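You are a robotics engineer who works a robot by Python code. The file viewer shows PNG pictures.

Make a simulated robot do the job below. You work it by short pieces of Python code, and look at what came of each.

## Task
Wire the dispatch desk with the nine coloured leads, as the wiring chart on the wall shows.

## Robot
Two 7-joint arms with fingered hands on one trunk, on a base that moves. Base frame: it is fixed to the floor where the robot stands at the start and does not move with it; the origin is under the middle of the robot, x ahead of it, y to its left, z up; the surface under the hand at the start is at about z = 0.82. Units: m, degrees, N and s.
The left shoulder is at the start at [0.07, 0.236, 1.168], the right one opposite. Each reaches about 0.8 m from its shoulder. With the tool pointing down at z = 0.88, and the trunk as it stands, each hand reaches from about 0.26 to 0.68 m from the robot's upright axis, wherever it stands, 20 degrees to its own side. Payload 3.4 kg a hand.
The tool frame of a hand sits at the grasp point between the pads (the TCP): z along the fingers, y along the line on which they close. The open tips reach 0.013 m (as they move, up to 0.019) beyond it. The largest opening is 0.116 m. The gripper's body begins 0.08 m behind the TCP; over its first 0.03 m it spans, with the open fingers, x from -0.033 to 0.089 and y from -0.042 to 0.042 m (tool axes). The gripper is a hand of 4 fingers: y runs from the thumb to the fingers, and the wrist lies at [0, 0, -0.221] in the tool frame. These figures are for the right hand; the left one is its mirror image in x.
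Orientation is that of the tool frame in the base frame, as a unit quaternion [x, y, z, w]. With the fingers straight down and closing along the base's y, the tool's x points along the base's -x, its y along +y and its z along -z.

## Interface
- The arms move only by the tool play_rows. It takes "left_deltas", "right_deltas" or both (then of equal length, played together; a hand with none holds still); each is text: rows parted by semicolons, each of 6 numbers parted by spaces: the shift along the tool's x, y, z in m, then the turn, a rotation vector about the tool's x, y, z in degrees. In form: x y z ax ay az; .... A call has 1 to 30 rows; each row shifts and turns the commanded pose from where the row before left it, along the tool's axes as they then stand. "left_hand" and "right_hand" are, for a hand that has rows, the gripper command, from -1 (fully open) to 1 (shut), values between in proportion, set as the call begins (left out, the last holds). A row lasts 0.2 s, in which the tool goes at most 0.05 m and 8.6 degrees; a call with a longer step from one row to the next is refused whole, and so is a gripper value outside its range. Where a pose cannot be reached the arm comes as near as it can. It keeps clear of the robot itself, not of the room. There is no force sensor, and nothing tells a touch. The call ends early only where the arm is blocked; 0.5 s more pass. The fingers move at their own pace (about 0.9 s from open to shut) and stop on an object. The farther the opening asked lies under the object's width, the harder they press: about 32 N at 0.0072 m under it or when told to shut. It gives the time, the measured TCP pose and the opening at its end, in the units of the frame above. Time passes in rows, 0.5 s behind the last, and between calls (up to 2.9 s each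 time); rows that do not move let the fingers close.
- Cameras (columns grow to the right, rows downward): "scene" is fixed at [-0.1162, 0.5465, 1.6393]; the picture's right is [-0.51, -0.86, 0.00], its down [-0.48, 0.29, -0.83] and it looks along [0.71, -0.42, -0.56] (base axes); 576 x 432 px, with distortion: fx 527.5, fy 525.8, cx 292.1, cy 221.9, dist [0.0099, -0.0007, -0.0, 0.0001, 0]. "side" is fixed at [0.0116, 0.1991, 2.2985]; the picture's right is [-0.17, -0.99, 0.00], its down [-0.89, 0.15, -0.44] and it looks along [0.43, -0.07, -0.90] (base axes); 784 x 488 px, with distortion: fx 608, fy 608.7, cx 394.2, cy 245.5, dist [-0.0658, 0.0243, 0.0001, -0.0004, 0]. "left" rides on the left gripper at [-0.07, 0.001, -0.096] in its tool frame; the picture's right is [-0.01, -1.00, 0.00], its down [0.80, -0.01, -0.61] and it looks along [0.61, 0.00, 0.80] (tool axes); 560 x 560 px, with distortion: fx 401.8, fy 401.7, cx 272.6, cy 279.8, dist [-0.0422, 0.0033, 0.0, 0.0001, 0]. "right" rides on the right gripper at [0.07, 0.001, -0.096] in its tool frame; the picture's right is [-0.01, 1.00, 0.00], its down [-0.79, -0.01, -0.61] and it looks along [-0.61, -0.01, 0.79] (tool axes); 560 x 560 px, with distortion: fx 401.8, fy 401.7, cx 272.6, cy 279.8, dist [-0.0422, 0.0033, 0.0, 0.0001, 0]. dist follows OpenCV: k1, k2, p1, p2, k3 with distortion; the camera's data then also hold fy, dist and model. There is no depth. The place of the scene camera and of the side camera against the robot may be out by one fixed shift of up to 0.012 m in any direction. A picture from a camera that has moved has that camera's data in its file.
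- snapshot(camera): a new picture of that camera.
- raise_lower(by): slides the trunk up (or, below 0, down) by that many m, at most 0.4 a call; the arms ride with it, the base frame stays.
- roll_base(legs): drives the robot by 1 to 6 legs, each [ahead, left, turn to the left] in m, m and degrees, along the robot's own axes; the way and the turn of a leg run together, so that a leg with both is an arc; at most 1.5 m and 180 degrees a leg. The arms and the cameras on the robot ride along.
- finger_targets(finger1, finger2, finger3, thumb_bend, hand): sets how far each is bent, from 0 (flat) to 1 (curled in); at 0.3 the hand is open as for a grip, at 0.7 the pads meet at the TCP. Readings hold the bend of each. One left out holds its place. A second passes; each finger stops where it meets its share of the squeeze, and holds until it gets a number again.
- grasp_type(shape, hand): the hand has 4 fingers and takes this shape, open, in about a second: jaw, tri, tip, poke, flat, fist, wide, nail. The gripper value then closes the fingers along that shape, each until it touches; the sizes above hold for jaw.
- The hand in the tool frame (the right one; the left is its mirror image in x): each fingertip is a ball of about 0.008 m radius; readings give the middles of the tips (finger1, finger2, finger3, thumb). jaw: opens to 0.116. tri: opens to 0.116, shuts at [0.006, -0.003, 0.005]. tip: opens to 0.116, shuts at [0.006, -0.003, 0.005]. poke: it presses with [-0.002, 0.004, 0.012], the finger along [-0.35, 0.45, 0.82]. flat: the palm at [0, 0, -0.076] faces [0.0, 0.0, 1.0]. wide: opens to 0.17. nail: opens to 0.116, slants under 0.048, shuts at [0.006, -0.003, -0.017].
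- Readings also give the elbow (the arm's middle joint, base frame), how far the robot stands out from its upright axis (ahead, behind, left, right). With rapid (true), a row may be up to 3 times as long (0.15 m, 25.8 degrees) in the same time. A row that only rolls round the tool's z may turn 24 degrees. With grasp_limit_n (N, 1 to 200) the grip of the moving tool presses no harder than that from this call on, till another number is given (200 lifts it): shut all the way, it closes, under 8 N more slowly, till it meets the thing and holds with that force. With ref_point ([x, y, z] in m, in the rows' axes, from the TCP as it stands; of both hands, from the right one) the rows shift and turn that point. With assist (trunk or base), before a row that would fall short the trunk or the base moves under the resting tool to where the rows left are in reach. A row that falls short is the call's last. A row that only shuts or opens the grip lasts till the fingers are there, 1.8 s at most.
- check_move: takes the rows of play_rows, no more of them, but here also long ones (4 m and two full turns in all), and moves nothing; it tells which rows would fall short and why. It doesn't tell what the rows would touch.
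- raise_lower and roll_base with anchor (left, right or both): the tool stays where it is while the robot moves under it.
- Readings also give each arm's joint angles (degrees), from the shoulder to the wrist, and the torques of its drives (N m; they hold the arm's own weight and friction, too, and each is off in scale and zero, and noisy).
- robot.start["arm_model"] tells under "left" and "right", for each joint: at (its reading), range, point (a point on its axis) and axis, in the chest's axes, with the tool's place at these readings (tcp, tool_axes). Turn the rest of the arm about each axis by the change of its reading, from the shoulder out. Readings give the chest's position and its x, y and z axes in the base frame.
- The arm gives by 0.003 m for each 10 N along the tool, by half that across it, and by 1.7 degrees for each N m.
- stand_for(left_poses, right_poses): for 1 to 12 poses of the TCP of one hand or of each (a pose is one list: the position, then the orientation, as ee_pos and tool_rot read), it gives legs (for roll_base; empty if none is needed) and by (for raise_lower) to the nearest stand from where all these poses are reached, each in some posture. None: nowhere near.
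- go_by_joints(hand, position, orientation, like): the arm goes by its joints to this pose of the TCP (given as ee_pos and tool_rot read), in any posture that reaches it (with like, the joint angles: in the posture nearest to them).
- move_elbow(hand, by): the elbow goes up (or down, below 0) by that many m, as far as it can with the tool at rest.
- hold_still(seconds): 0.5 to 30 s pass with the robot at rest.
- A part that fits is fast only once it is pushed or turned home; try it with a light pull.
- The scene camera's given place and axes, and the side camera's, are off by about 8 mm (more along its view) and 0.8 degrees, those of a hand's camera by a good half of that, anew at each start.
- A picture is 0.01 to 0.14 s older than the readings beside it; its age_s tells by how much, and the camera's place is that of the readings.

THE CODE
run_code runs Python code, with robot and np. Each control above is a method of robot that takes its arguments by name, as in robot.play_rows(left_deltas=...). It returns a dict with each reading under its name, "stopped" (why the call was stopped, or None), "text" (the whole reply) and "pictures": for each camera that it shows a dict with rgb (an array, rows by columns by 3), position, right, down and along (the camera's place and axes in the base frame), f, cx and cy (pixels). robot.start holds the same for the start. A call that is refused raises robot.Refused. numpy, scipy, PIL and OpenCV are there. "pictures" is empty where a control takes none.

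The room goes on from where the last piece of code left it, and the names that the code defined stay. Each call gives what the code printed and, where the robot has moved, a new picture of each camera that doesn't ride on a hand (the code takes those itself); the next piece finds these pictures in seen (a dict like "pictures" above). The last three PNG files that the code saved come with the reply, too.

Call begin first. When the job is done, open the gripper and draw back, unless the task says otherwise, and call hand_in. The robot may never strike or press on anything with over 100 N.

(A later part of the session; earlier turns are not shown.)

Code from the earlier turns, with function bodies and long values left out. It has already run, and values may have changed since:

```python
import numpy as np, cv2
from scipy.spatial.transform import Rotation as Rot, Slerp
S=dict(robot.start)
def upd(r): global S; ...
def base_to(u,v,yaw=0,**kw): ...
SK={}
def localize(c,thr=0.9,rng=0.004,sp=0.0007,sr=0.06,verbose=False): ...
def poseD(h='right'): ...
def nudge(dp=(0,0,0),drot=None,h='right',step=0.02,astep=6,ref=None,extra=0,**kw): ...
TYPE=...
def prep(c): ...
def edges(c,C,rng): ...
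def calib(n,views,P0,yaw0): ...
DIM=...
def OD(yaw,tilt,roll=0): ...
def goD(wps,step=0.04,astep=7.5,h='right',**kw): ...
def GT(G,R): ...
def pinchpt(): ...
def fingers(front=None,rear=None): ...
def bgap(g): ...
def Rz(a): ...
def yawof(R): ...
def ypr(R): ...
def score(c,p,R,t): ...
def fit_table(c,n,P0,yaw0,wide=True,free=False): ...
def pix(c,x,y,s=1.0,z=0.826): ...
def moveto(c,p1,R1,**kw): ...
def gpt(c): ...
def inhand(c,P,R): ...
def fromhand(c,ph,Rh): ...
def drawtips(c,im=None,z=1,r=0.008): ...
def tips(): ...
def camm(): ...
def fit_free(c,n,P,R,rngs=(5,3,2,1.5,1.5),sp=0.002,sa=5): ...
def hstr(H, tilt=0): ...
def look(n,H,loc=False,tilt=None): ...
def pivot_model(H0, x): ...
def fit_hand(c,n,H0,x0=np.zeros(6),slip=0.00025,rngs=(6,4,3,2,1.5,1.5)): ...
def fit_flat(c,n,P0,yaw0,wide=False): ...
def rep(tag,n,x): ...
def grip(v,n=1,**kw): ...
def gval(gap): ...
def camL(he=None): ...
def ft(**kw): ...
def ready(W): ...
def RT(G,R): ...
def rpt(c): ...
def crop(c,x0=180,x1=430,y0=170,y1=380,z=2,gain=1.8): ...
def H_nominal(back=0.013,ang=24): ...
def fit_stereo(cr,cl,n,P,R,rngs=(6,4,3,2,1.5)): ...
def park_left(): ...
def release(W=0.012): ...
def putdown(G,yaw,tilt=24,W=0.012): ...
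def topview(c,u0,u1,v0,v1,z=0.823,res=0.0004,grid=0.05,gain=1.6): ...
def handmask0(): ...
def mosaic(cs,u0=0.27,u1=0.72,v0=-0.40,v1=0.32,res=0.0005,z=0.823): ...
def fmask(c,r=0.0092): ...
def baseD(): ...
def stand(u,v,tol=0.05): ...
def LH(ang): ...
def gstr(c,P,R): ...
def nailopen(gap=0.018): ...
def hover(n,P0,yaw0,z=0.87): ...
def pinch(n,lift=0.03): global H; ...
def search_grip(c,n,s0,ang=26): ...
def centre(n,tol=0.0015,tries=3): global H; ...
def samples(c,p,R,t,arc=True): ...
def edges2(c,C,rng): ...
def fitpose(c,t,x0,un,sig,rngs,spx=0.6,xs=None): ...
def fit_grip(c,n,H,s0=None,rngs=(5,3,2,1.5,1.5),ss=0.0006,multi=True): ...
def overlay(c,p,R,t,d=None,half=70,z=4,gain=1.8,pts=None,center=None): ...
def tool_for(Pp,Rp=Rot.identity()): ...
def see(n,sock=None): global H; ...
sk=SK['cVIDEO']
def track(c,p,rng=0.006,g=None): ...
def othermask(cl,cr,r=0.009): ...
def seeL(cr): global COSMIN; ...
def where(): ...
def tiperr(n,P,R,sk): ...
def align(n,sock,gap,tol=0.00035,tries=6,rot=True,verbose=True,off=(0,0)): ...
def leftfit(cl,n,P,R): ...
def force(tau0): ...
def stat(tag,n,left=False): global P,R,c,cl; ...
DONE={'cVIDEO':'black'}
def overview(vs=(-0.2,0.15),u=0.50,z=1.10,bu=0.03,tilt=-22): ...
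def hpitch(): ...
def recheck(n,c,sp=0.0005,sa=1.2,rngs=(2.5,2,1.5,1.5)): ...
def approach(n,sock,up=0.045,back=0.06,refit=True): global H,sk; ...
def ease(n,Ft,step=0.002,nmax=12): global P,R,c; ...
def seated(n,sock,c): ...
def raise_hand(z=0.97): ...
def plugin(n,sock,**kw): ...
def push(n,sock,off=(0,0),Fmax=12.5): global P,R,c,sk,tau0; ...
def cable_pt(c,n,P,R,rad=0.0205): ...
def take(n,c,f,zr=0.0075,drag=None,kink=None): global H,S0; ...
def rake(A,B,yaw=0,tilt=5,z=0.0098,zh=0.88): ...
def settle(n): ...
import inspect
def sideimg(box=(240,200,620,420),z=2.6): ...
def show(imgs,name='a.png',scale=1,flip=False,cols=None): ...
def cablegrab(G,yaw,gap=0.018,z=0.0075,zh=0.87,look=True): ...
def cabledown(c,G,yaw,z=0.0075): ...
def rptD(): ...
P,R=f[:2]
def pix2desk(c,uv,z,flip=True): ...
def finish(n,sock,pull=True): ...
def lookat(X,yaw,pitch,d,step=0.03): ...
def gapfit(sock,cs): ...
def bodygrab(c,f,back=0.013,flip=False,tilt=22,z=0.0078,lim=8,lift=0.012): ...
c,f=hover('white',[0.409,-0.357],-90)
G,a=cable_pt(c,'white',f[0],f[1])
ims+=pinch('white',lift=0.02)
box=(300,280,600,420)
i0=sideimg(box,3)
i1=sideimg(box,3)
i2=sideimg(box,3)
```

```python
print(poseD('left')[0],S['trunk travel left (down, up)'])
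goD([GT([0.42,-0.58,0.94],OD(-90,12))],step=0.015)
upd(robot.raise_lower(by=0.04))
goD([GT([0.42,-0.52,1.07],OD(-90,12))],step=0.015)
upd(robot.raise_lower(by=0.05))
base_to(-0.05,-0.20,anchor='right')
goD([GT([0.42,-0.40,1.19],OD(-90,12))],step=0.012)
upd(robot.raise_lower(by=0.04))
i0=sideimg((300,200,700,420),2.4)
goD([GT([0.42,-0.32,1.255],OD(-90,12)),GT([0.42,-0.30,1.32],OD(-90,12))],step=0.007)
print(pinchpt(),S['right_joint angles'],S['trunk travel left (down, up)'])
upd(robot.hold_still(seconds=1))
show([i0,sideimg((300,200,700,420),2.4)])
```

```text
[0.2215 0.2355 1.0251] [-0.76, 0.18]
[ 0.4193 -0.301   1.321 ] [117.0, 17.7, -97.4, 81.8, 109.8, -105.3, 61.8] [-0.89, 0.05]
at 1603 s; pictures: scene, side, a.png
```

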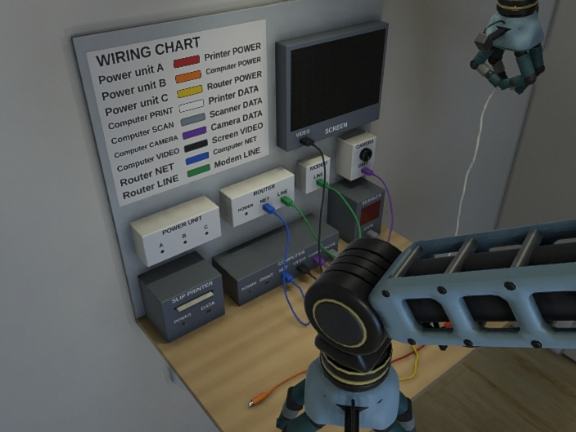

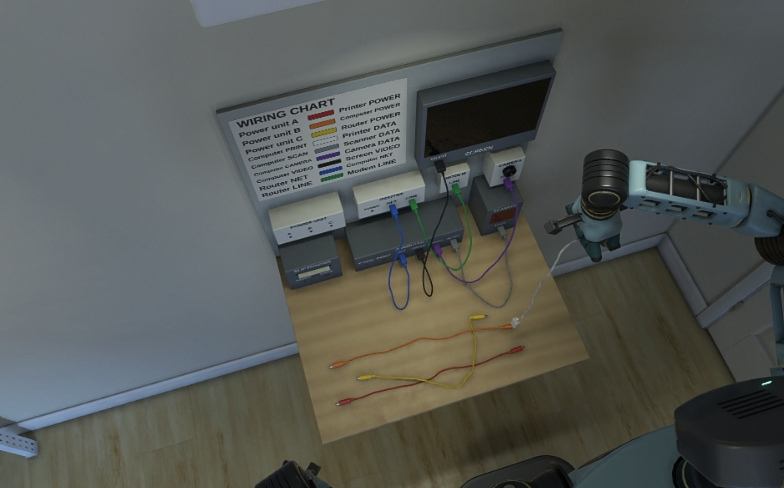

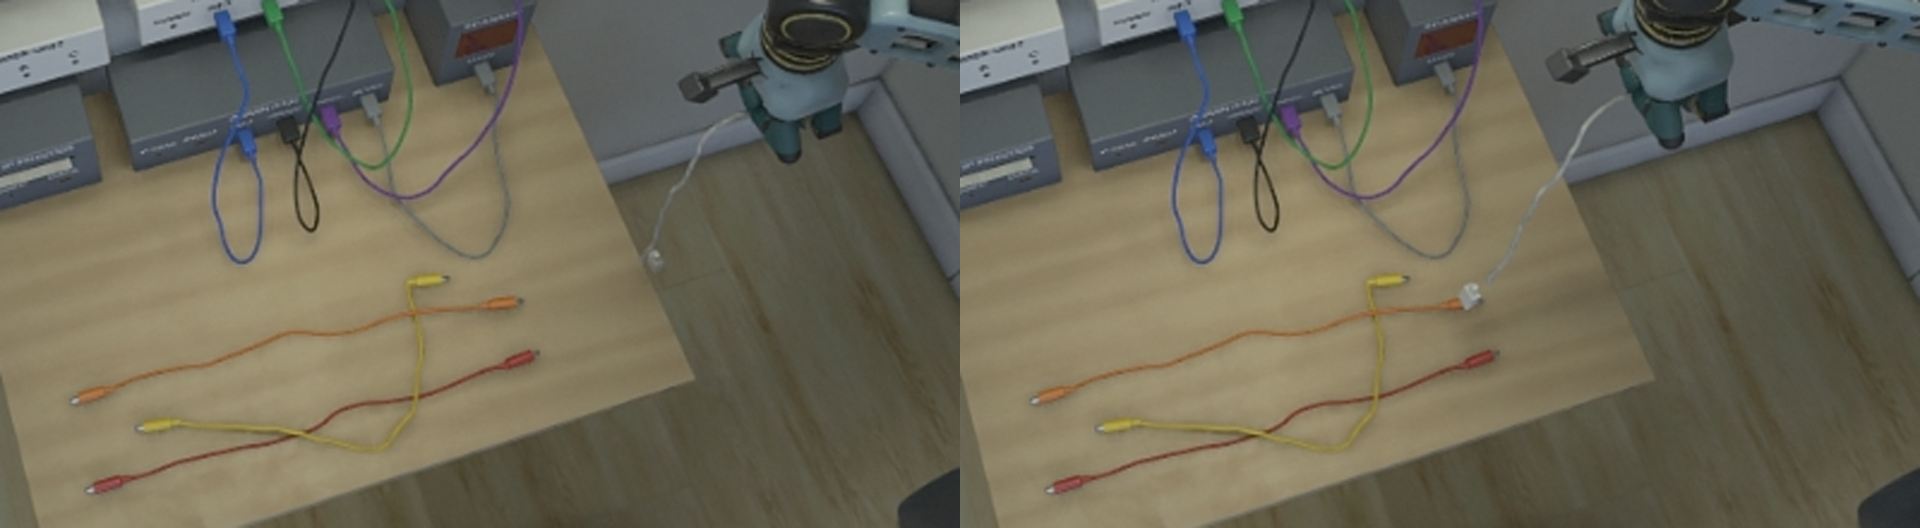

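```python
base_to(-0.05,0.0,anchor='right')
goD([GT([0.44,-0.08,1.32],OD(-90,12))],step=0.012)
base_to(0.05,0.30,anchor='right')
goD([GT([0.48,0.11,1.32],OD(-90,12)),GT([0.555,0.135,1.30],OD(-90,12))],step=0.008)
print(pinchpt(),S['right_joint angles'],baseD())
upd(robot.hold_still(seconds=8))
ims=[]
for k in range(4):
    ims.append(sideimg((280,220,420,380),3));upd(robot.hold_still(seconds=0.5))
show(ims)
```

```text
[0.5556 0.1368 1.3005] [114.7, 25.7, -100.4, 82.1, 104.6, -103.5, 53.8] [0.0484 0.3006]
at 1640 s; pictures: scene, side, a.png
```

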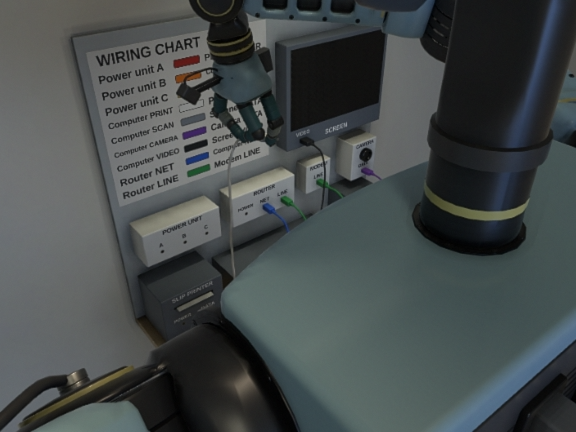

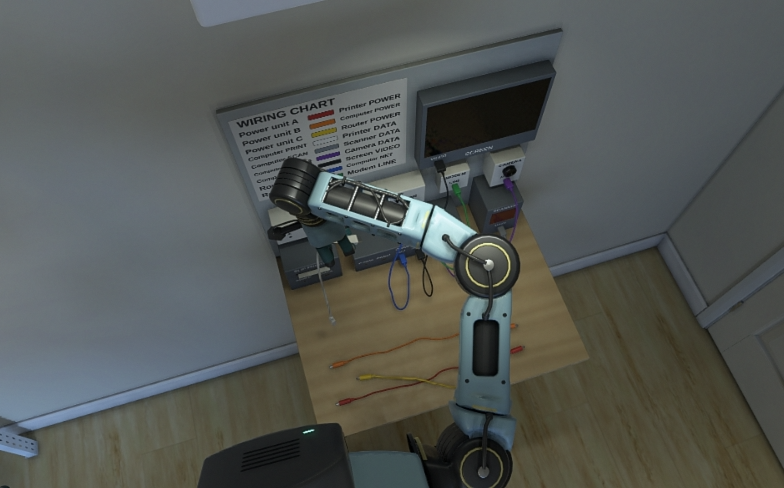

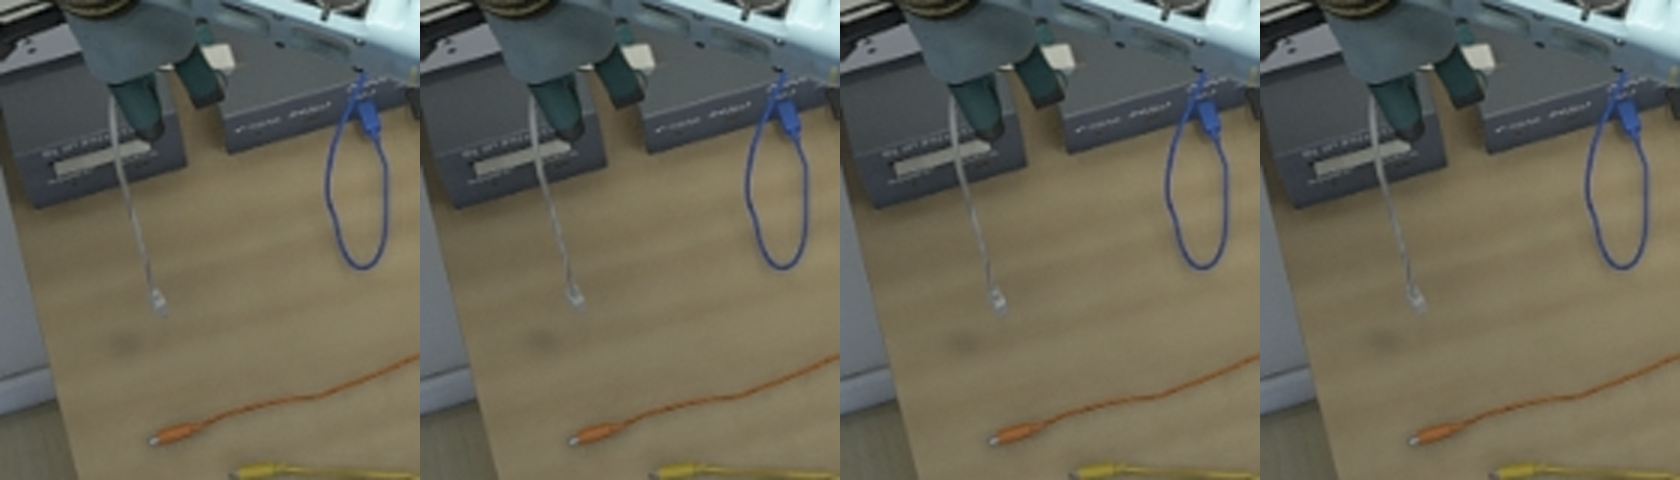

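```python
box=(280,220,520,420)
goD([GT([0.632,0.165,1.285],OD(-98,12))],step=0.004,astep=2)
upd(robot.hold_still(seconds=2))
i0=sideimg(box,2.7)
d=np.array([-0.72,-0.69,0]);h0=np.array([0.632,0.165,0])
goD([GT(h0+d*s+[0,0,z],OD(-100,12)) for s,z in [(0.01,1.258),(0.045,1.236),(0.095,1.208)]],step=0.007)
i1=sideimg(box,2.7)
base_to(-0.02,0.22,anchor='right')
upd(robot.raise_lower(by=-0.02))
goD([GT(h0+d*s+[0,0,z],OD(-95,12)) for s,z in [(0.19,1.135),(0.28,1.05)]],step=0.012)
i2=sideimg(box,2.7)
print(pinchpt(),S['right_joint angles'])
show([i0,i1,i2])
```

```text
[ 0.4283 -0.0294  1.051 ] [99.1, 44.6, -117.3, 105.6, 85.3, -79.0, 65.4]
at 1664 s; pictures: scene, side, a.png
```

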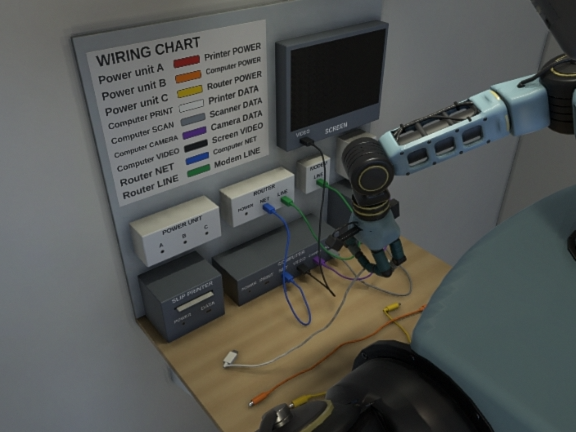

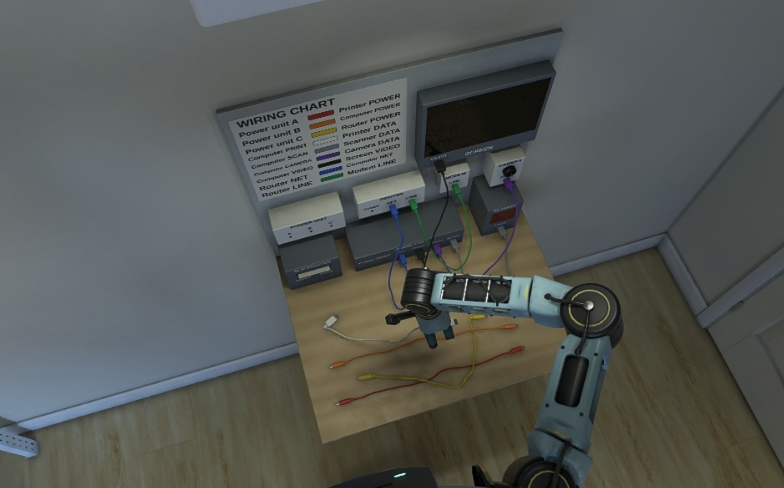

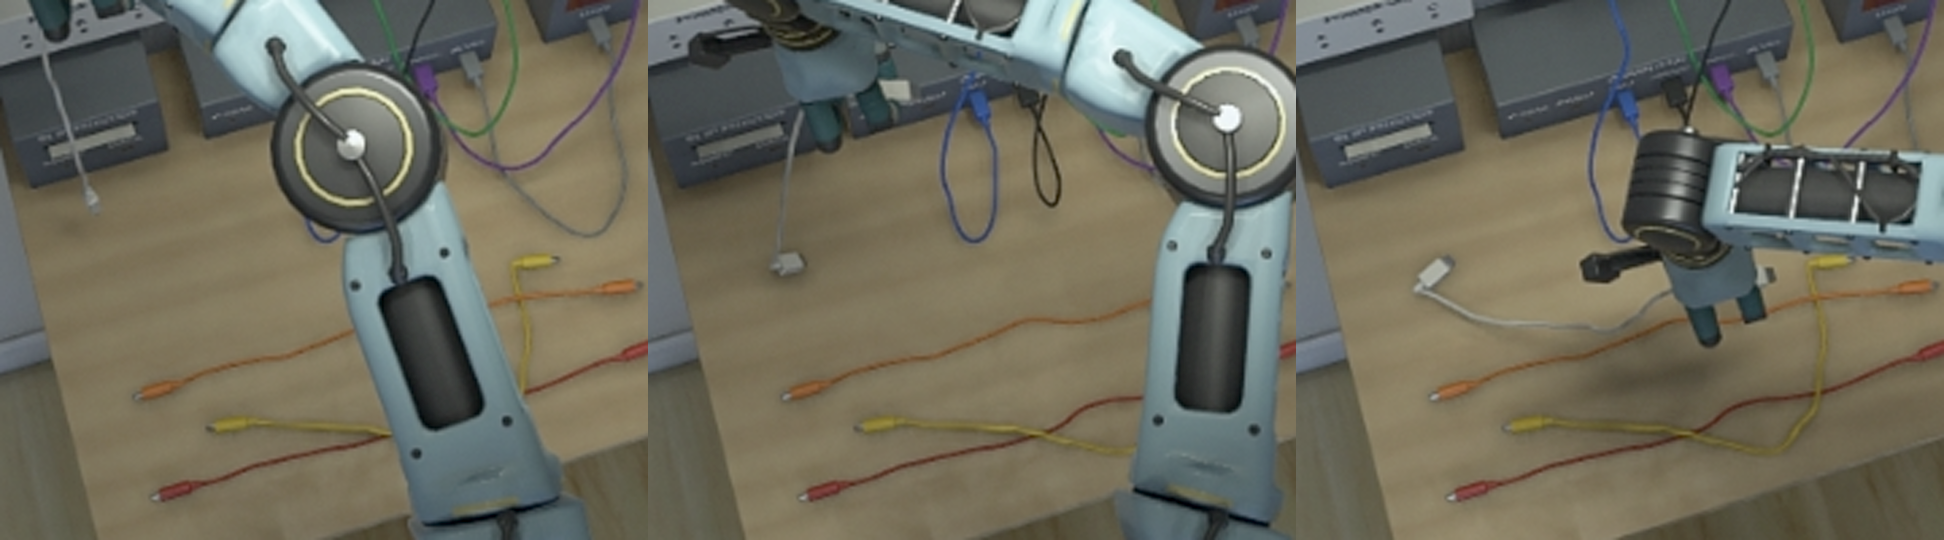

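```python
base_to(-0.17,0.26,anchor='right')
goD([GT([0.35,0.02,1.02],OD(-70,14)),GT([0.29,0.06,1.0],OD(-60,14))],step=0.012)
i0=sideimg(box,2.7)
goD([GT([0.25,0.06,0.99],OD(-60,14))],step=0.008)
i1=sideimg(box,2.7)
print(pinchpt(),S['right_joint angles'])
show([i0,i1])
```

```text
[0.2491 0.0584 0.9901] [90.8, 39.0, -121.3, 113.4, 67.6, -72.2, 51.0]
at 1676 s; pictures: scene, side, a.png
```

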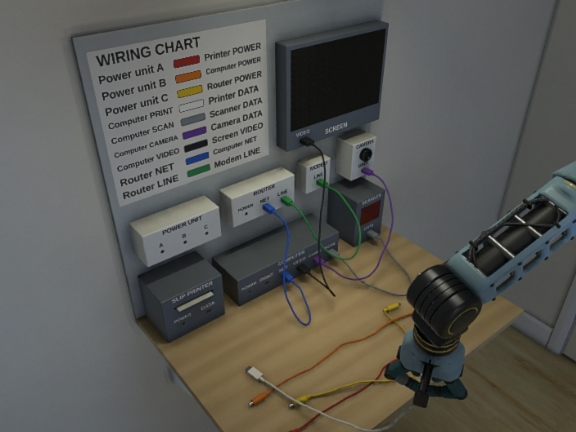

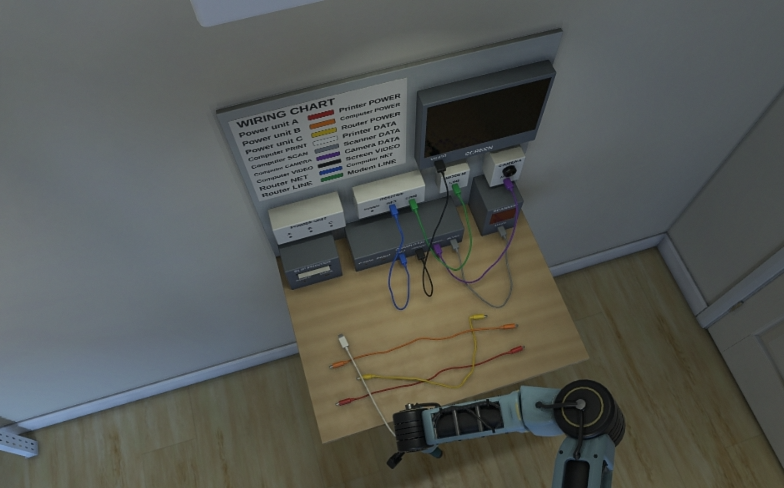

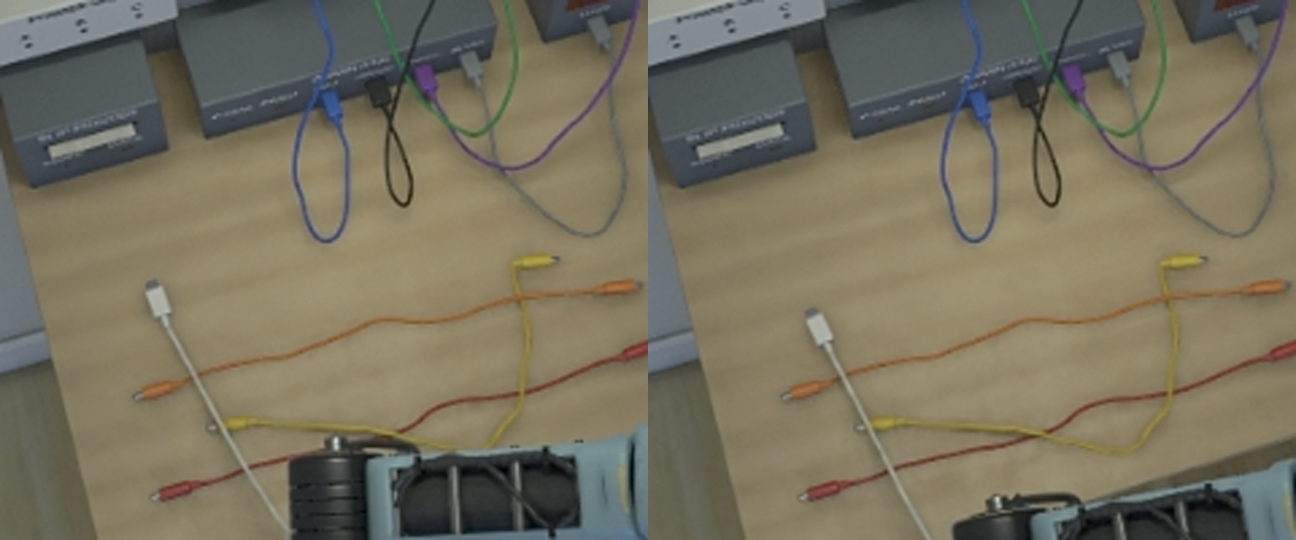

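```python
goD([GT([0.34,0.0,1.04],OD(-35,18))],step=0.012)
base_to(-0.02,0.20,anchor='right')
goD([GT([0.47,0.0,1.04],OD(-10,24))],step=0.012)
upd(robot.raise_lower(by=-0.11,anchor='right'))
base_to(0.10,0.22,anchor='right')
goD([GT([0.58,0.08,0.97],OD(0,27))],step=0.012)
i0=sideimg(box,2.7)
base_to(0.17,0.24,anchor='right')
goD([GT([0.645,0.11,0.875],OD(0,28))],step=0.012)
c,g=see('white');print(gstr(c,*g[:2]),g[2]['inl'],g[2]['N'],c['n'],S['right_joint angles'],S['chest position'])
goD([tool_for(SK['cPRINT']+[-0.040,0.05,0.008]),tool_for(SK['cPRINT']+[-0.038,0,0.006])],step=0.009)
c=camm()
show([i0,sideimg(box,2.7),c['rgb'][::-1,::-1]])
```

```text
q [12.9  2.2 -0.7] ypr(27) [1.2 3.8 0.3] 0.9791666666666666 47 5 [87.3, 37.7, -124.0, 116.3, 38.0, -61.0, 10.7] [0.1388, 0.2628, 1.2556]
at 1705 s; pictures: scene, side, a.png
```

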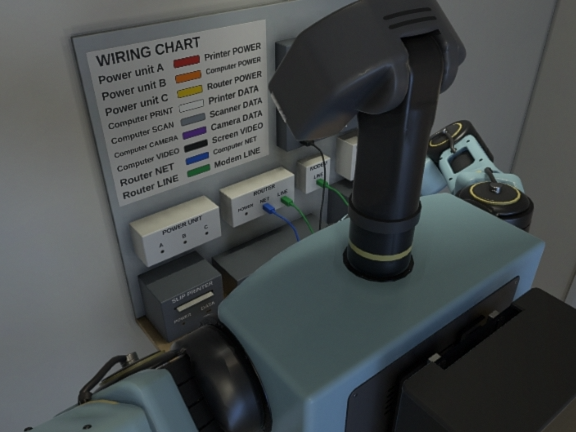

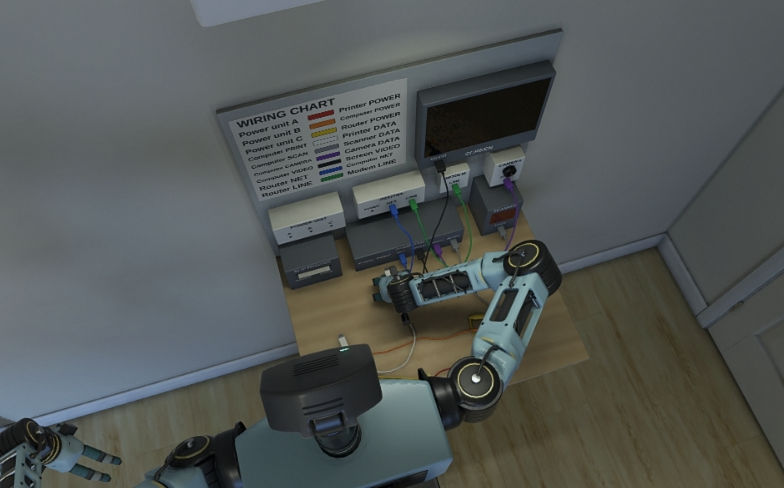

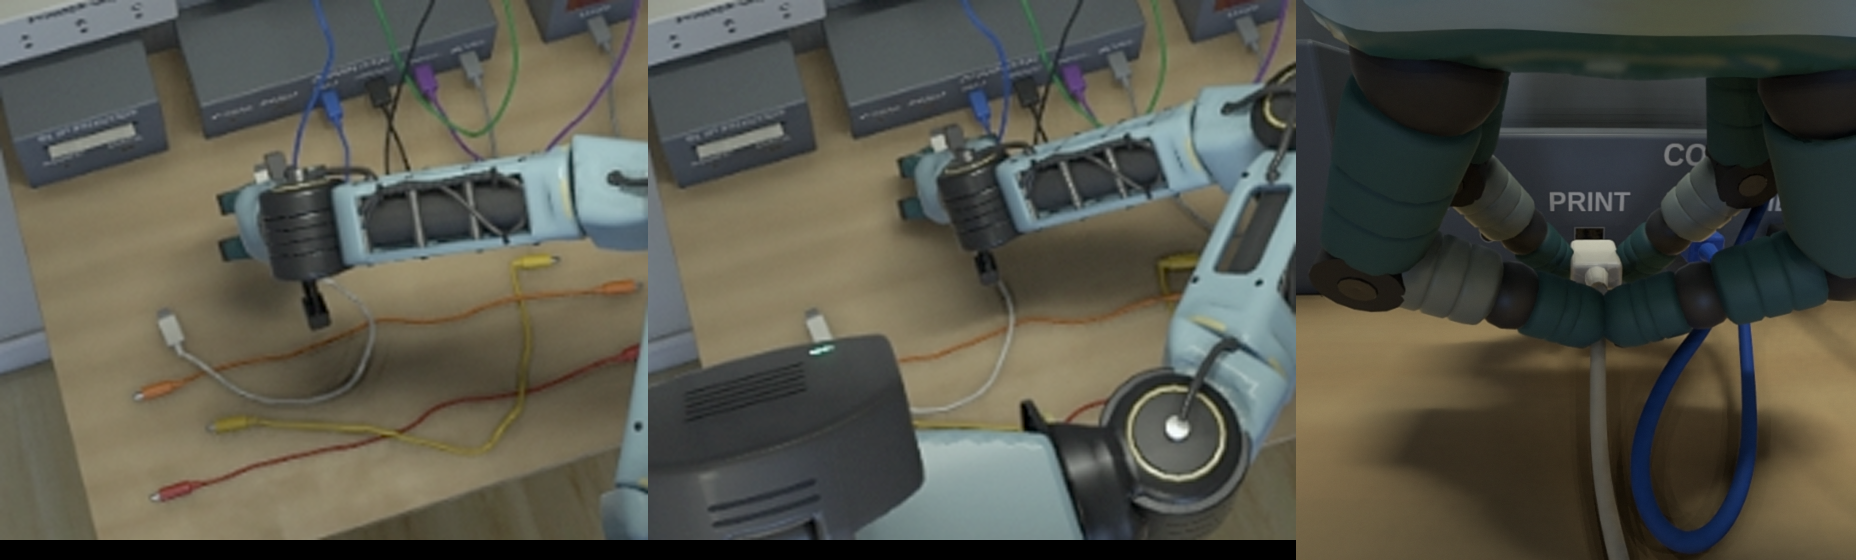

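```python
a,c,g=approach('white','cPRINT',up=0.006,back=0.038);show(a)
```

```text
high q [12.9  2.2 -0.7] ypr(27) [1.2 3.8 0.3] -> q [12.9  2.2 -0.7] ypr(27) [1.4 3.8 0.4] 0.98 47 19 q [85.6, 50.3, -126.5, 116.3, 29.3, -54.2, 6.6]
align 3 n 5 gap 21.8 tip err [0.22 0.61] ang [0.  0.  0.3]
near dtip [-0.    0.01  0.04] q [12.9  2.2 -0.7] ypr(27) [1.4 3.7 0.5] 0.98 47 19
at 1708 s; pictures: scene, side, a.png
```

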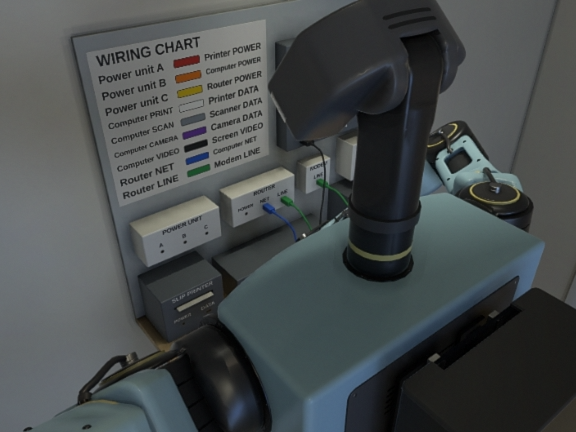

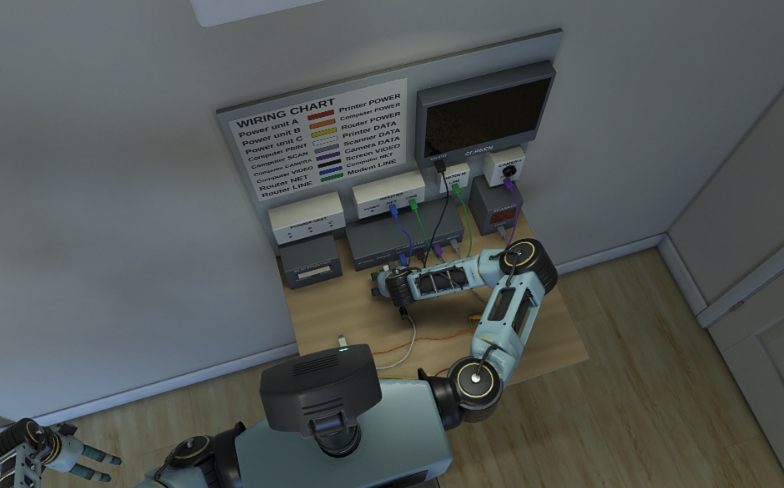

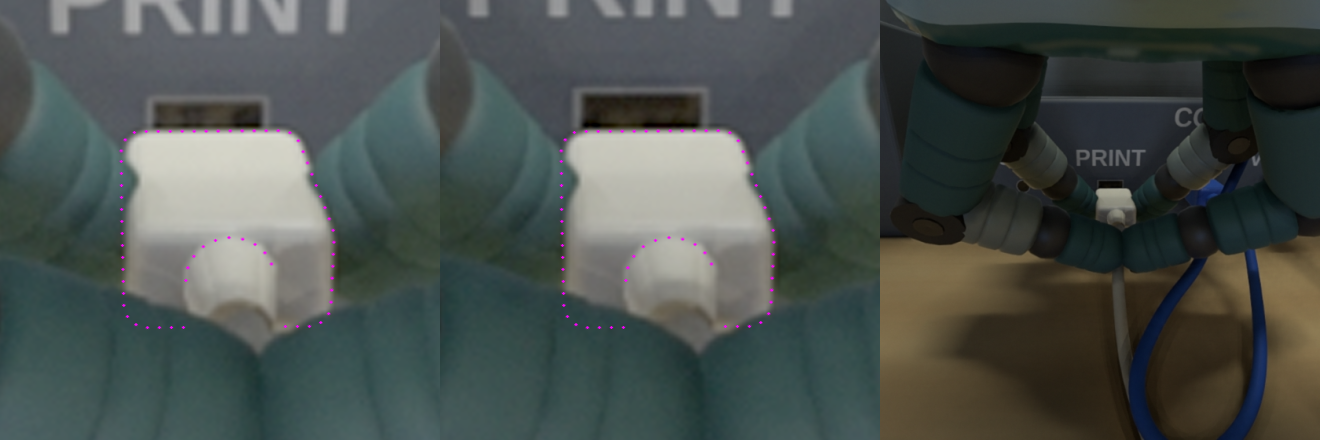

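```python
ims=plugin('white','cPRINT');print(DONE);show(ims+[sideimg(box,2.7)])
```

```text
align 1 n 5 gap 15.8 tip err [ 0.03 -0.28] ang [0.1 0.1 0.2]
11.5(0.1,0.2)F-2 10.6(0.2,0.2)F1 9.4(-0.0,-0.1)F1 8.5(0.3,-0.2)F1 7.6(0.3,0.9)F3 7.0(0.1,-0.1)F4 6.0(0.1,-0.0)F4 5.6(-0.0,0.2)F8 2.4(0.1,-0.2)F6 SNAP 1.5(0.2,0.4)F4 1.1(0.3,0.8)F7 0.5(0.3,0.7)F10 OK
0.7/F6 0.9/F3 1.4/F4 1.7/F0 2.1/F-5
pull gave mm 1.6
1.9/F-3 1.7/F1 1.3/F3
cPRINT white out by mm 2.29 inl 0.62 8 labels 4
{'cVIDEO': 'black', 'cNET': 'blue', 'scanner': 'grey', 'cSCAN': 'grey', 'cCAMERA': 'purple', 'camera': 'purple', 'rNET': 'blue', 'rLINE': 'green', 'modem': 'green', 'video': 'black', 'cPRINT': 'white'}
at 1724 s; pictures: scene, side, a.png
```

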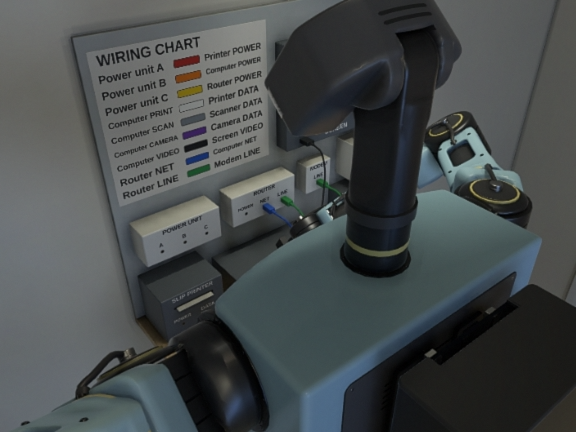

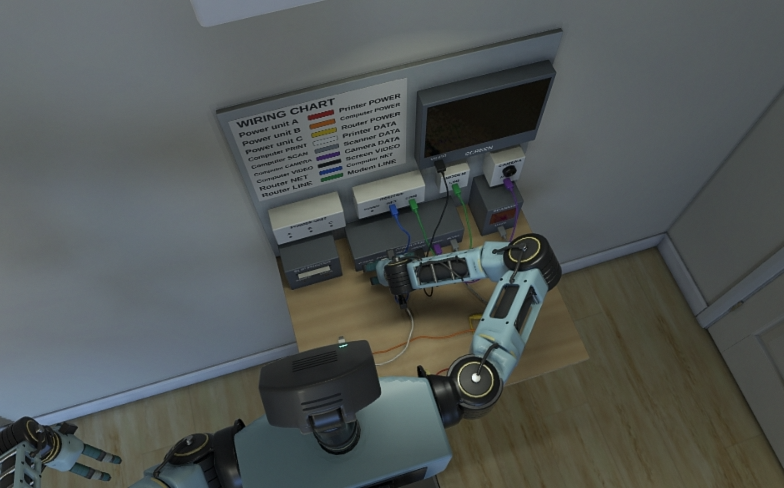

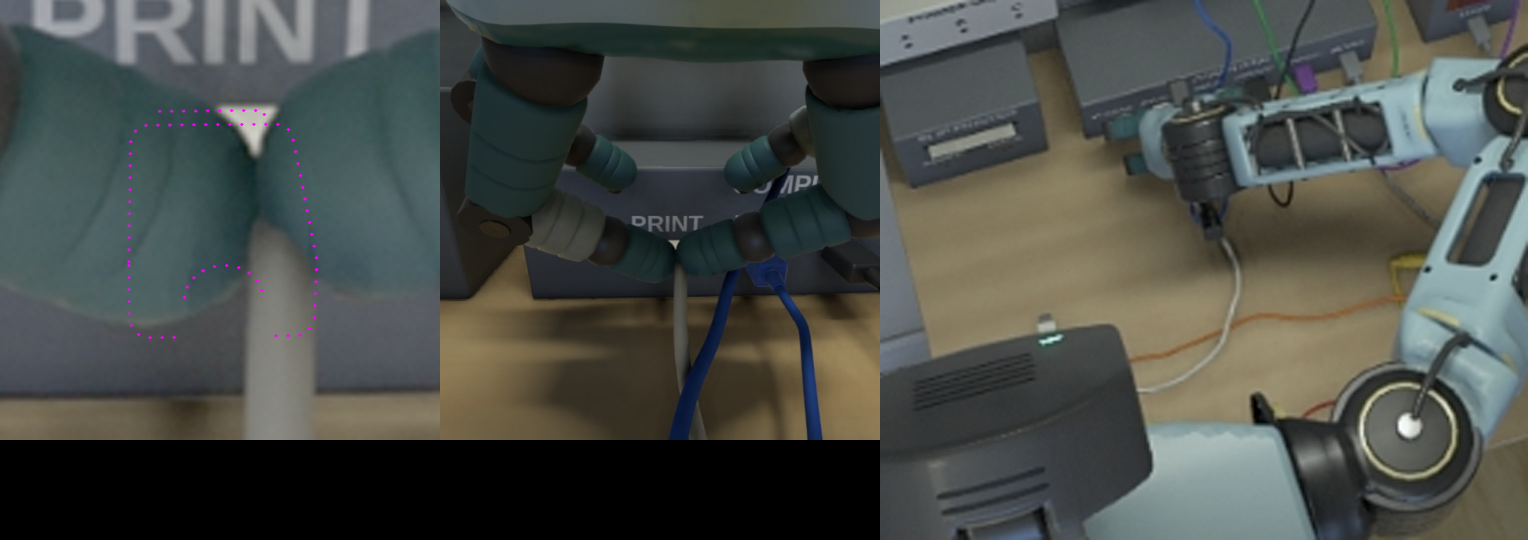

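```python
print(S['text']);print(tips(),S['right_bend'],S['right_shape'])
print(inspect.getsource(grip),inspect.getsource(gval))
c=camm();show([c['rgb'][::-1,::-1]],scale=1.7)
```

```text
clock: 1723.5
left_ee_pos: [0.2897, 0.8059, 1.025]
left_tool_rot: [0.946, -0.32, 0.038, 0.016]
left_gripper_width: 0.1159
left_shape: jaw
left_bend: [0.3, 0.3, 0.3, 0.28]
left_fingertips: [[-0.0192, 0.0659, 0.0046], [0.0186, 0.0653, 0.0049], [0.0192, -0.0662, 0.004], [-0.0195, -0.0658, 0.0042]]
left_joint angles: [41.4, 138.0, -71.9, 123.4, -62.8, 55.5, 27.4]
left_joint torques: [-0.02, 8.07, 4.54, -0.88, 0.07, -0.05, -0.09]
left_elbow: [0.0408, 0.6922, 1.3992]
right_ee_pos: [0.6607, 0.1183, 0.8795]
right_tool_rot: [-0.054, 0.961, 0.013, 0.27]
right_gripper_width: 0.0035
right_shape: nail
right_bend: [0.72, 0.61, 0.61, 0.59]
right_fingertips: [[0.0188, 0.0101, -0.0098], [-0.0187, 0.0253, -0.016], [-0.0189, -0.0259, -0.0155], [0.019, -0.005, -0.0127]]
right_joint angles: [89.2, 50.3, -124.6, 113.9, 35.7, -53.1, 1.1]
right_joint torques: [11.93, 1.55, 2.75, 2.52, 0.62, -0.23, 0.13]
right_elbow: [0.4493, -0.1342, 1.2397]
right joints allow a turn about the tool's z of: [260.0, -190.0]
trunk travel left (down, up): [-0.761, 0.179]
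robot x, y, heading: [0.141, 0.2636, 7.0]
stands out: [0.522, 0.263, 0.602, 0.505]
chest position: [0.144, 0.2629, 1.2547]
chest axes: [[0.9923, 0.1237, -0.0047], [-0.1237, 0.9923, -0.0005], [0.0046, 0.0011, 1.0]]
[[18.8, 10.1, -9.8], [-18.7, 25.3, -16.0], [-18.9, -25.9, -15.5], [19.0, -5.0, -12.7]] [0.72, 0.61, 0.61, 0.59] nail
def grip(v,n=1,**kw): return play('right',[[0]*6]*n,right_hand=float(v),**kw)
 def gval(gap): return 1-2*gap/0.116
at 1724 s; pictures: a.png
```

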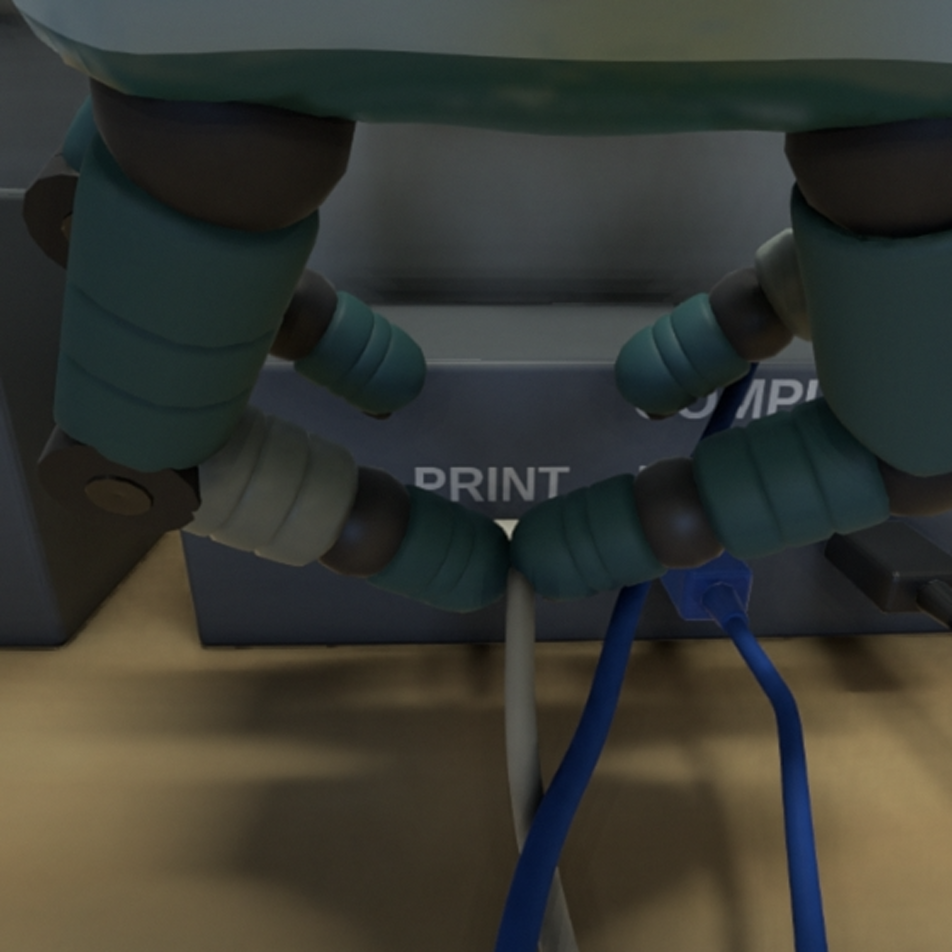

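```python
t0=np.array(S['right_joint torques'])
nudge((0.008,0,-0.026),step=0.007);print(tips(),S['right_bend'],force(t0).round(1));c0=camm()
grip(gval(0.04),n=4,grasp_limit_n=200);print(tips(),S['right_bend']);c1=camm()
show([c0['rgb'][::-1,::-1],c1['rgb'][::-1,::-1]],scale=1.5)
```

```text
[[18.9, 9.4, -11.5], [-18.7, 25.3, -16.0], [-19.1, -24.8, -16.2], [19.0, -4.1, -14.6]] [0.73, 0.61, 0.61, 0.58] [12.3  1.7 -5.7]
[[18.8, 26.5, -16.2], [-18.7, 25.6, -15.5], [-18.9, -26.2, -16.0], [19.2, -25.7, -15.4]] [0.6, 0.6, 0.6, 0.48]
at 1726 s; pictures: scene, side, a.png
```

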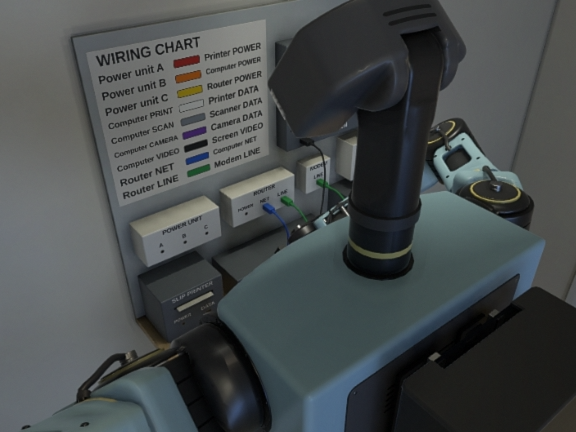

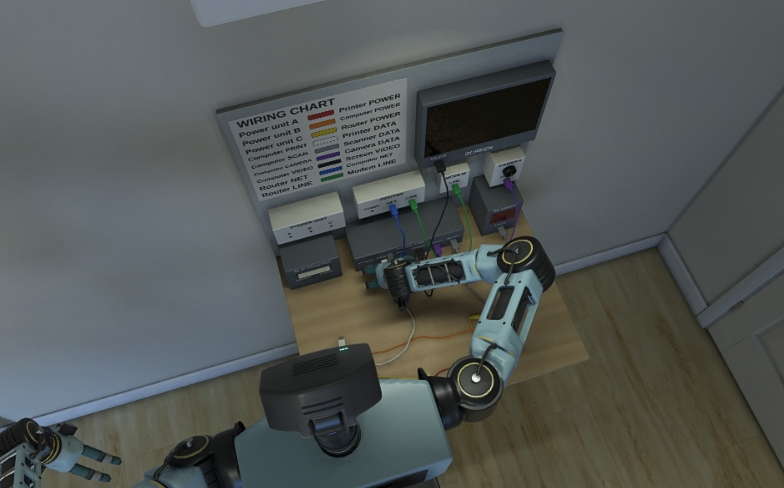

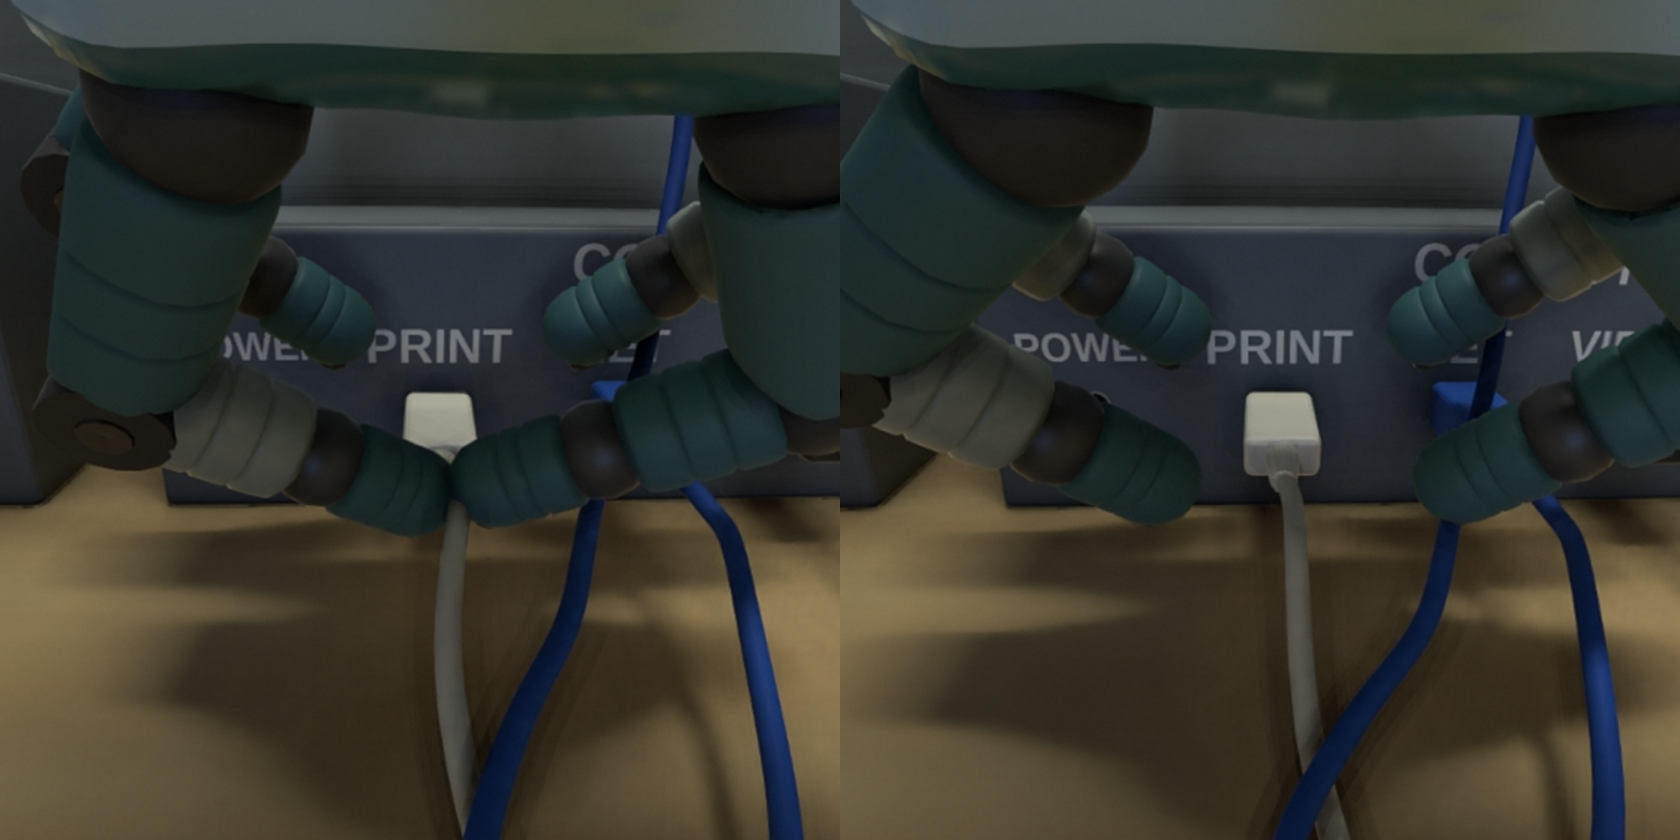

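```python
def opened(gap):
    for k in range(4):
        grip(gval(gap+0.005*k),n=3,grasp_limit_n=200);t=tips()
        if t[0][1]-t[3][1]>gap*1000+8: return True
        print('rear not open',t)
    raise RuntimeError('rear fingers stuck')
def finish(n,sock,pull=True):
    W=DIM[TYPE[n]][1]/1000;g0=sk[0]-P[0]
    if pull:
        g1=ease(n,-2.5);print('pull gave mm',round((g1-g0)*1000,1))
        if g1-g0>0.0032: print('NOT HOLDING');return [overlay(c,P,R,TYPE[n],half=55,z=4)]
        ease(n,2.0)
    else: ease(n,2.0)
    opened(max(W,0.017)+0.009)
    if sock in('camera','pDATA','pPOWER'): nudge((-0.016,0,0.008),step=0.009);nudge((-0.006,0,0.027),step=0.012)
    else: nudge((-0.012,0,0.035),step=0.012)
    c2=localize(camm(),rng=0.003);x=seated(n,sock,c2);DONE[sock]=n
    return [overlay(c2,SK[sock],Rot.identity(),TYPE[n],half=55,z=4),cv2.resize(c2['rgb'][::-1,::-1],(440,440),interpolation=cv2.INTER_AREA)]
nudge((-0.012,0.002,0.028),step=0.01);c0=localize(camm(),rng=0.003);seated('white','cPRINT',c0)
nudge((-0.03,0.07,0.03),step=0.015)
cs=[]
for yw,d in ((-50,0.22),(-25,0.21)):
    wp=lookat(SK['cPRINT'],yw,22,d);print(wp[0])
    goD([wp],step=0.025);cs.append(localize(camm(),rng=0.003));print(cs[-1]['n'],cs[-1]['rms'])
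gapfit('cPRINT',cs)
show([overlay(c0,SK['cPRINT'],Rot.identity(),'usb',half=55,z=4)]+[overlay(c,SK['cPRINT'],Rot.identity(),'usb',half=40,z=7) for c in cs])
```

```text
cPRINT white out by mm 2.06 inl 0.61 80 labels 5
[0.663  0.0895 0.9337]
5 0.021743675441487687
[0.6521 0.0624 0.9278]
14 0.04751939018837993
cPRINT out mm 2.62 dv,dz [0.32 0.2 ] pitch,yaw [-3.2 -0.9] inl 0.77
at 1732 s; pictures: scene, side, a.png
```

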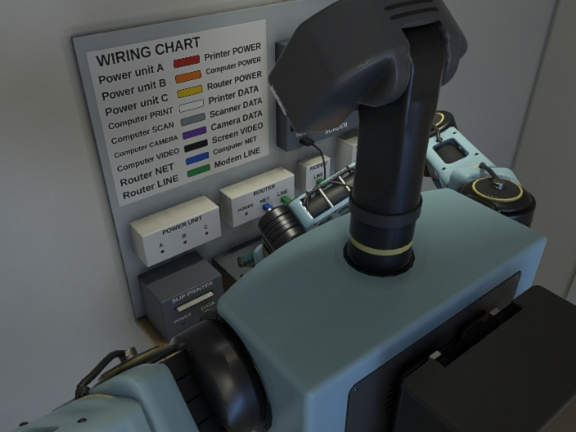

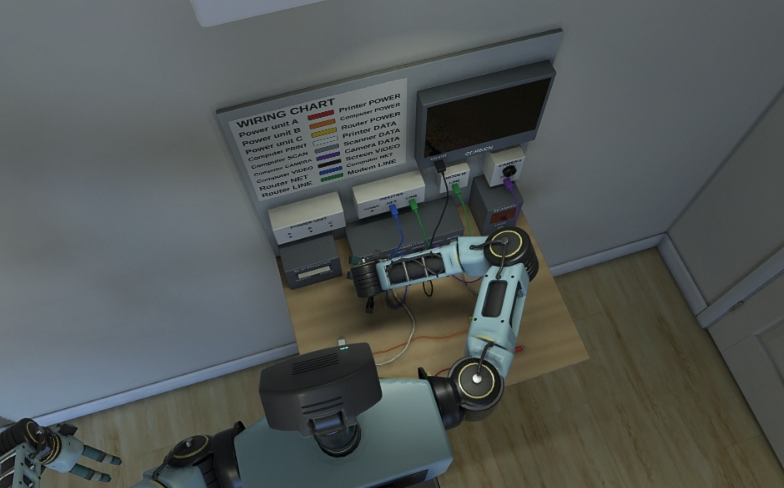

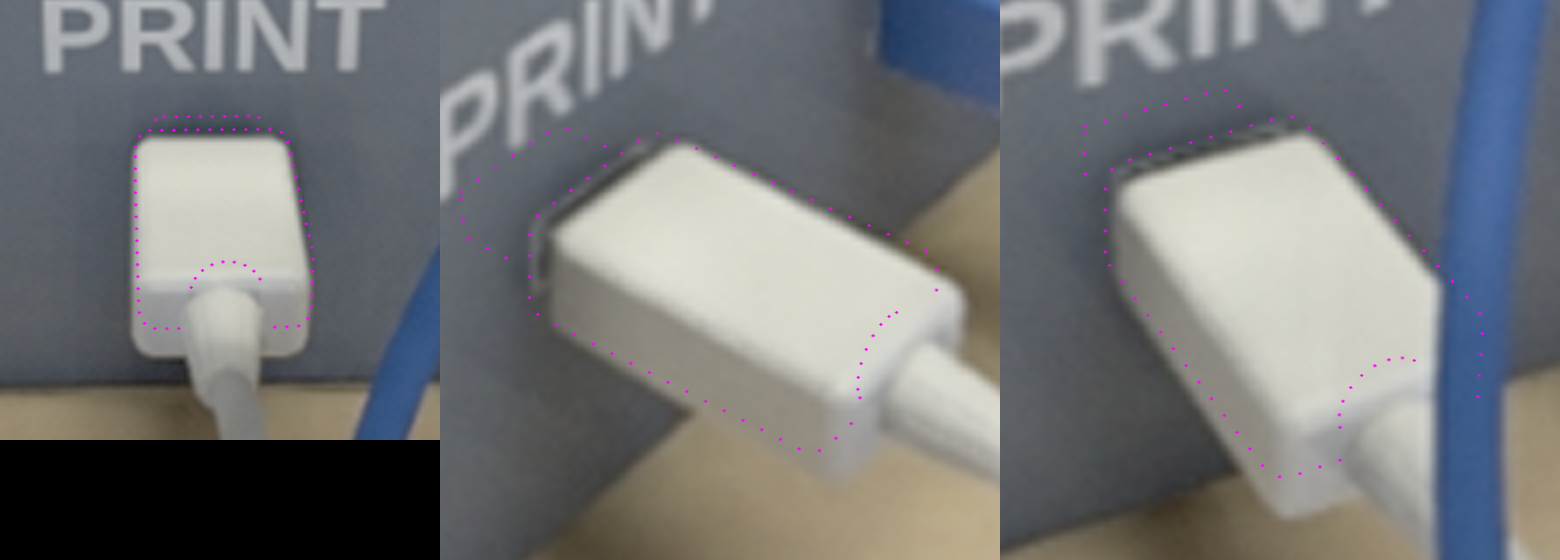

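```python
sock='cPRINT';n='white';sk=SK[sock];Rr=OD(0,29);W=0.01705
goD([GT([0.65,0.11,0.93],Rr)])
nailopen(0.024);ft(finger2=.45,finger3=.45);b=bgap(W+0.008);ft(finger2=b,finger3=b);print(tips())
Gt=sk+[-0.0026-0.013,0.0003,0]
goD([GT([0.67,0.10,0.882],Rr),GT([0.675,0.037,0.878],Rr)],step=0.01)
c=localize(camm(),rng=0.003);moveto(c,*GT(Gt+[-0.004,0,0.018],Rr),step=0.008)
c=localize(camm(),rng=0.003);c0=c;moveto(c,*GT(Gt,Rr),step=0.006)
c=localize(camm(),rng=0.003);print(gpt(c)-Gt,c['n'])
show([c0['rgb'][::-1,::-1],c['rgb'][::-1,::-1],crop(c,200,410,170,380,z=2.6)])
```

```text
[[18.7, 19.6, -17.5], [-18.5, 21.1, 4.8], [-19.6, -20.8, 3.8], [19.2, -20.4, -18.5]]
[ 0.0007 -0.0002  0.0001] 5
at 1742 s; pictures: scene, side, a.png
```

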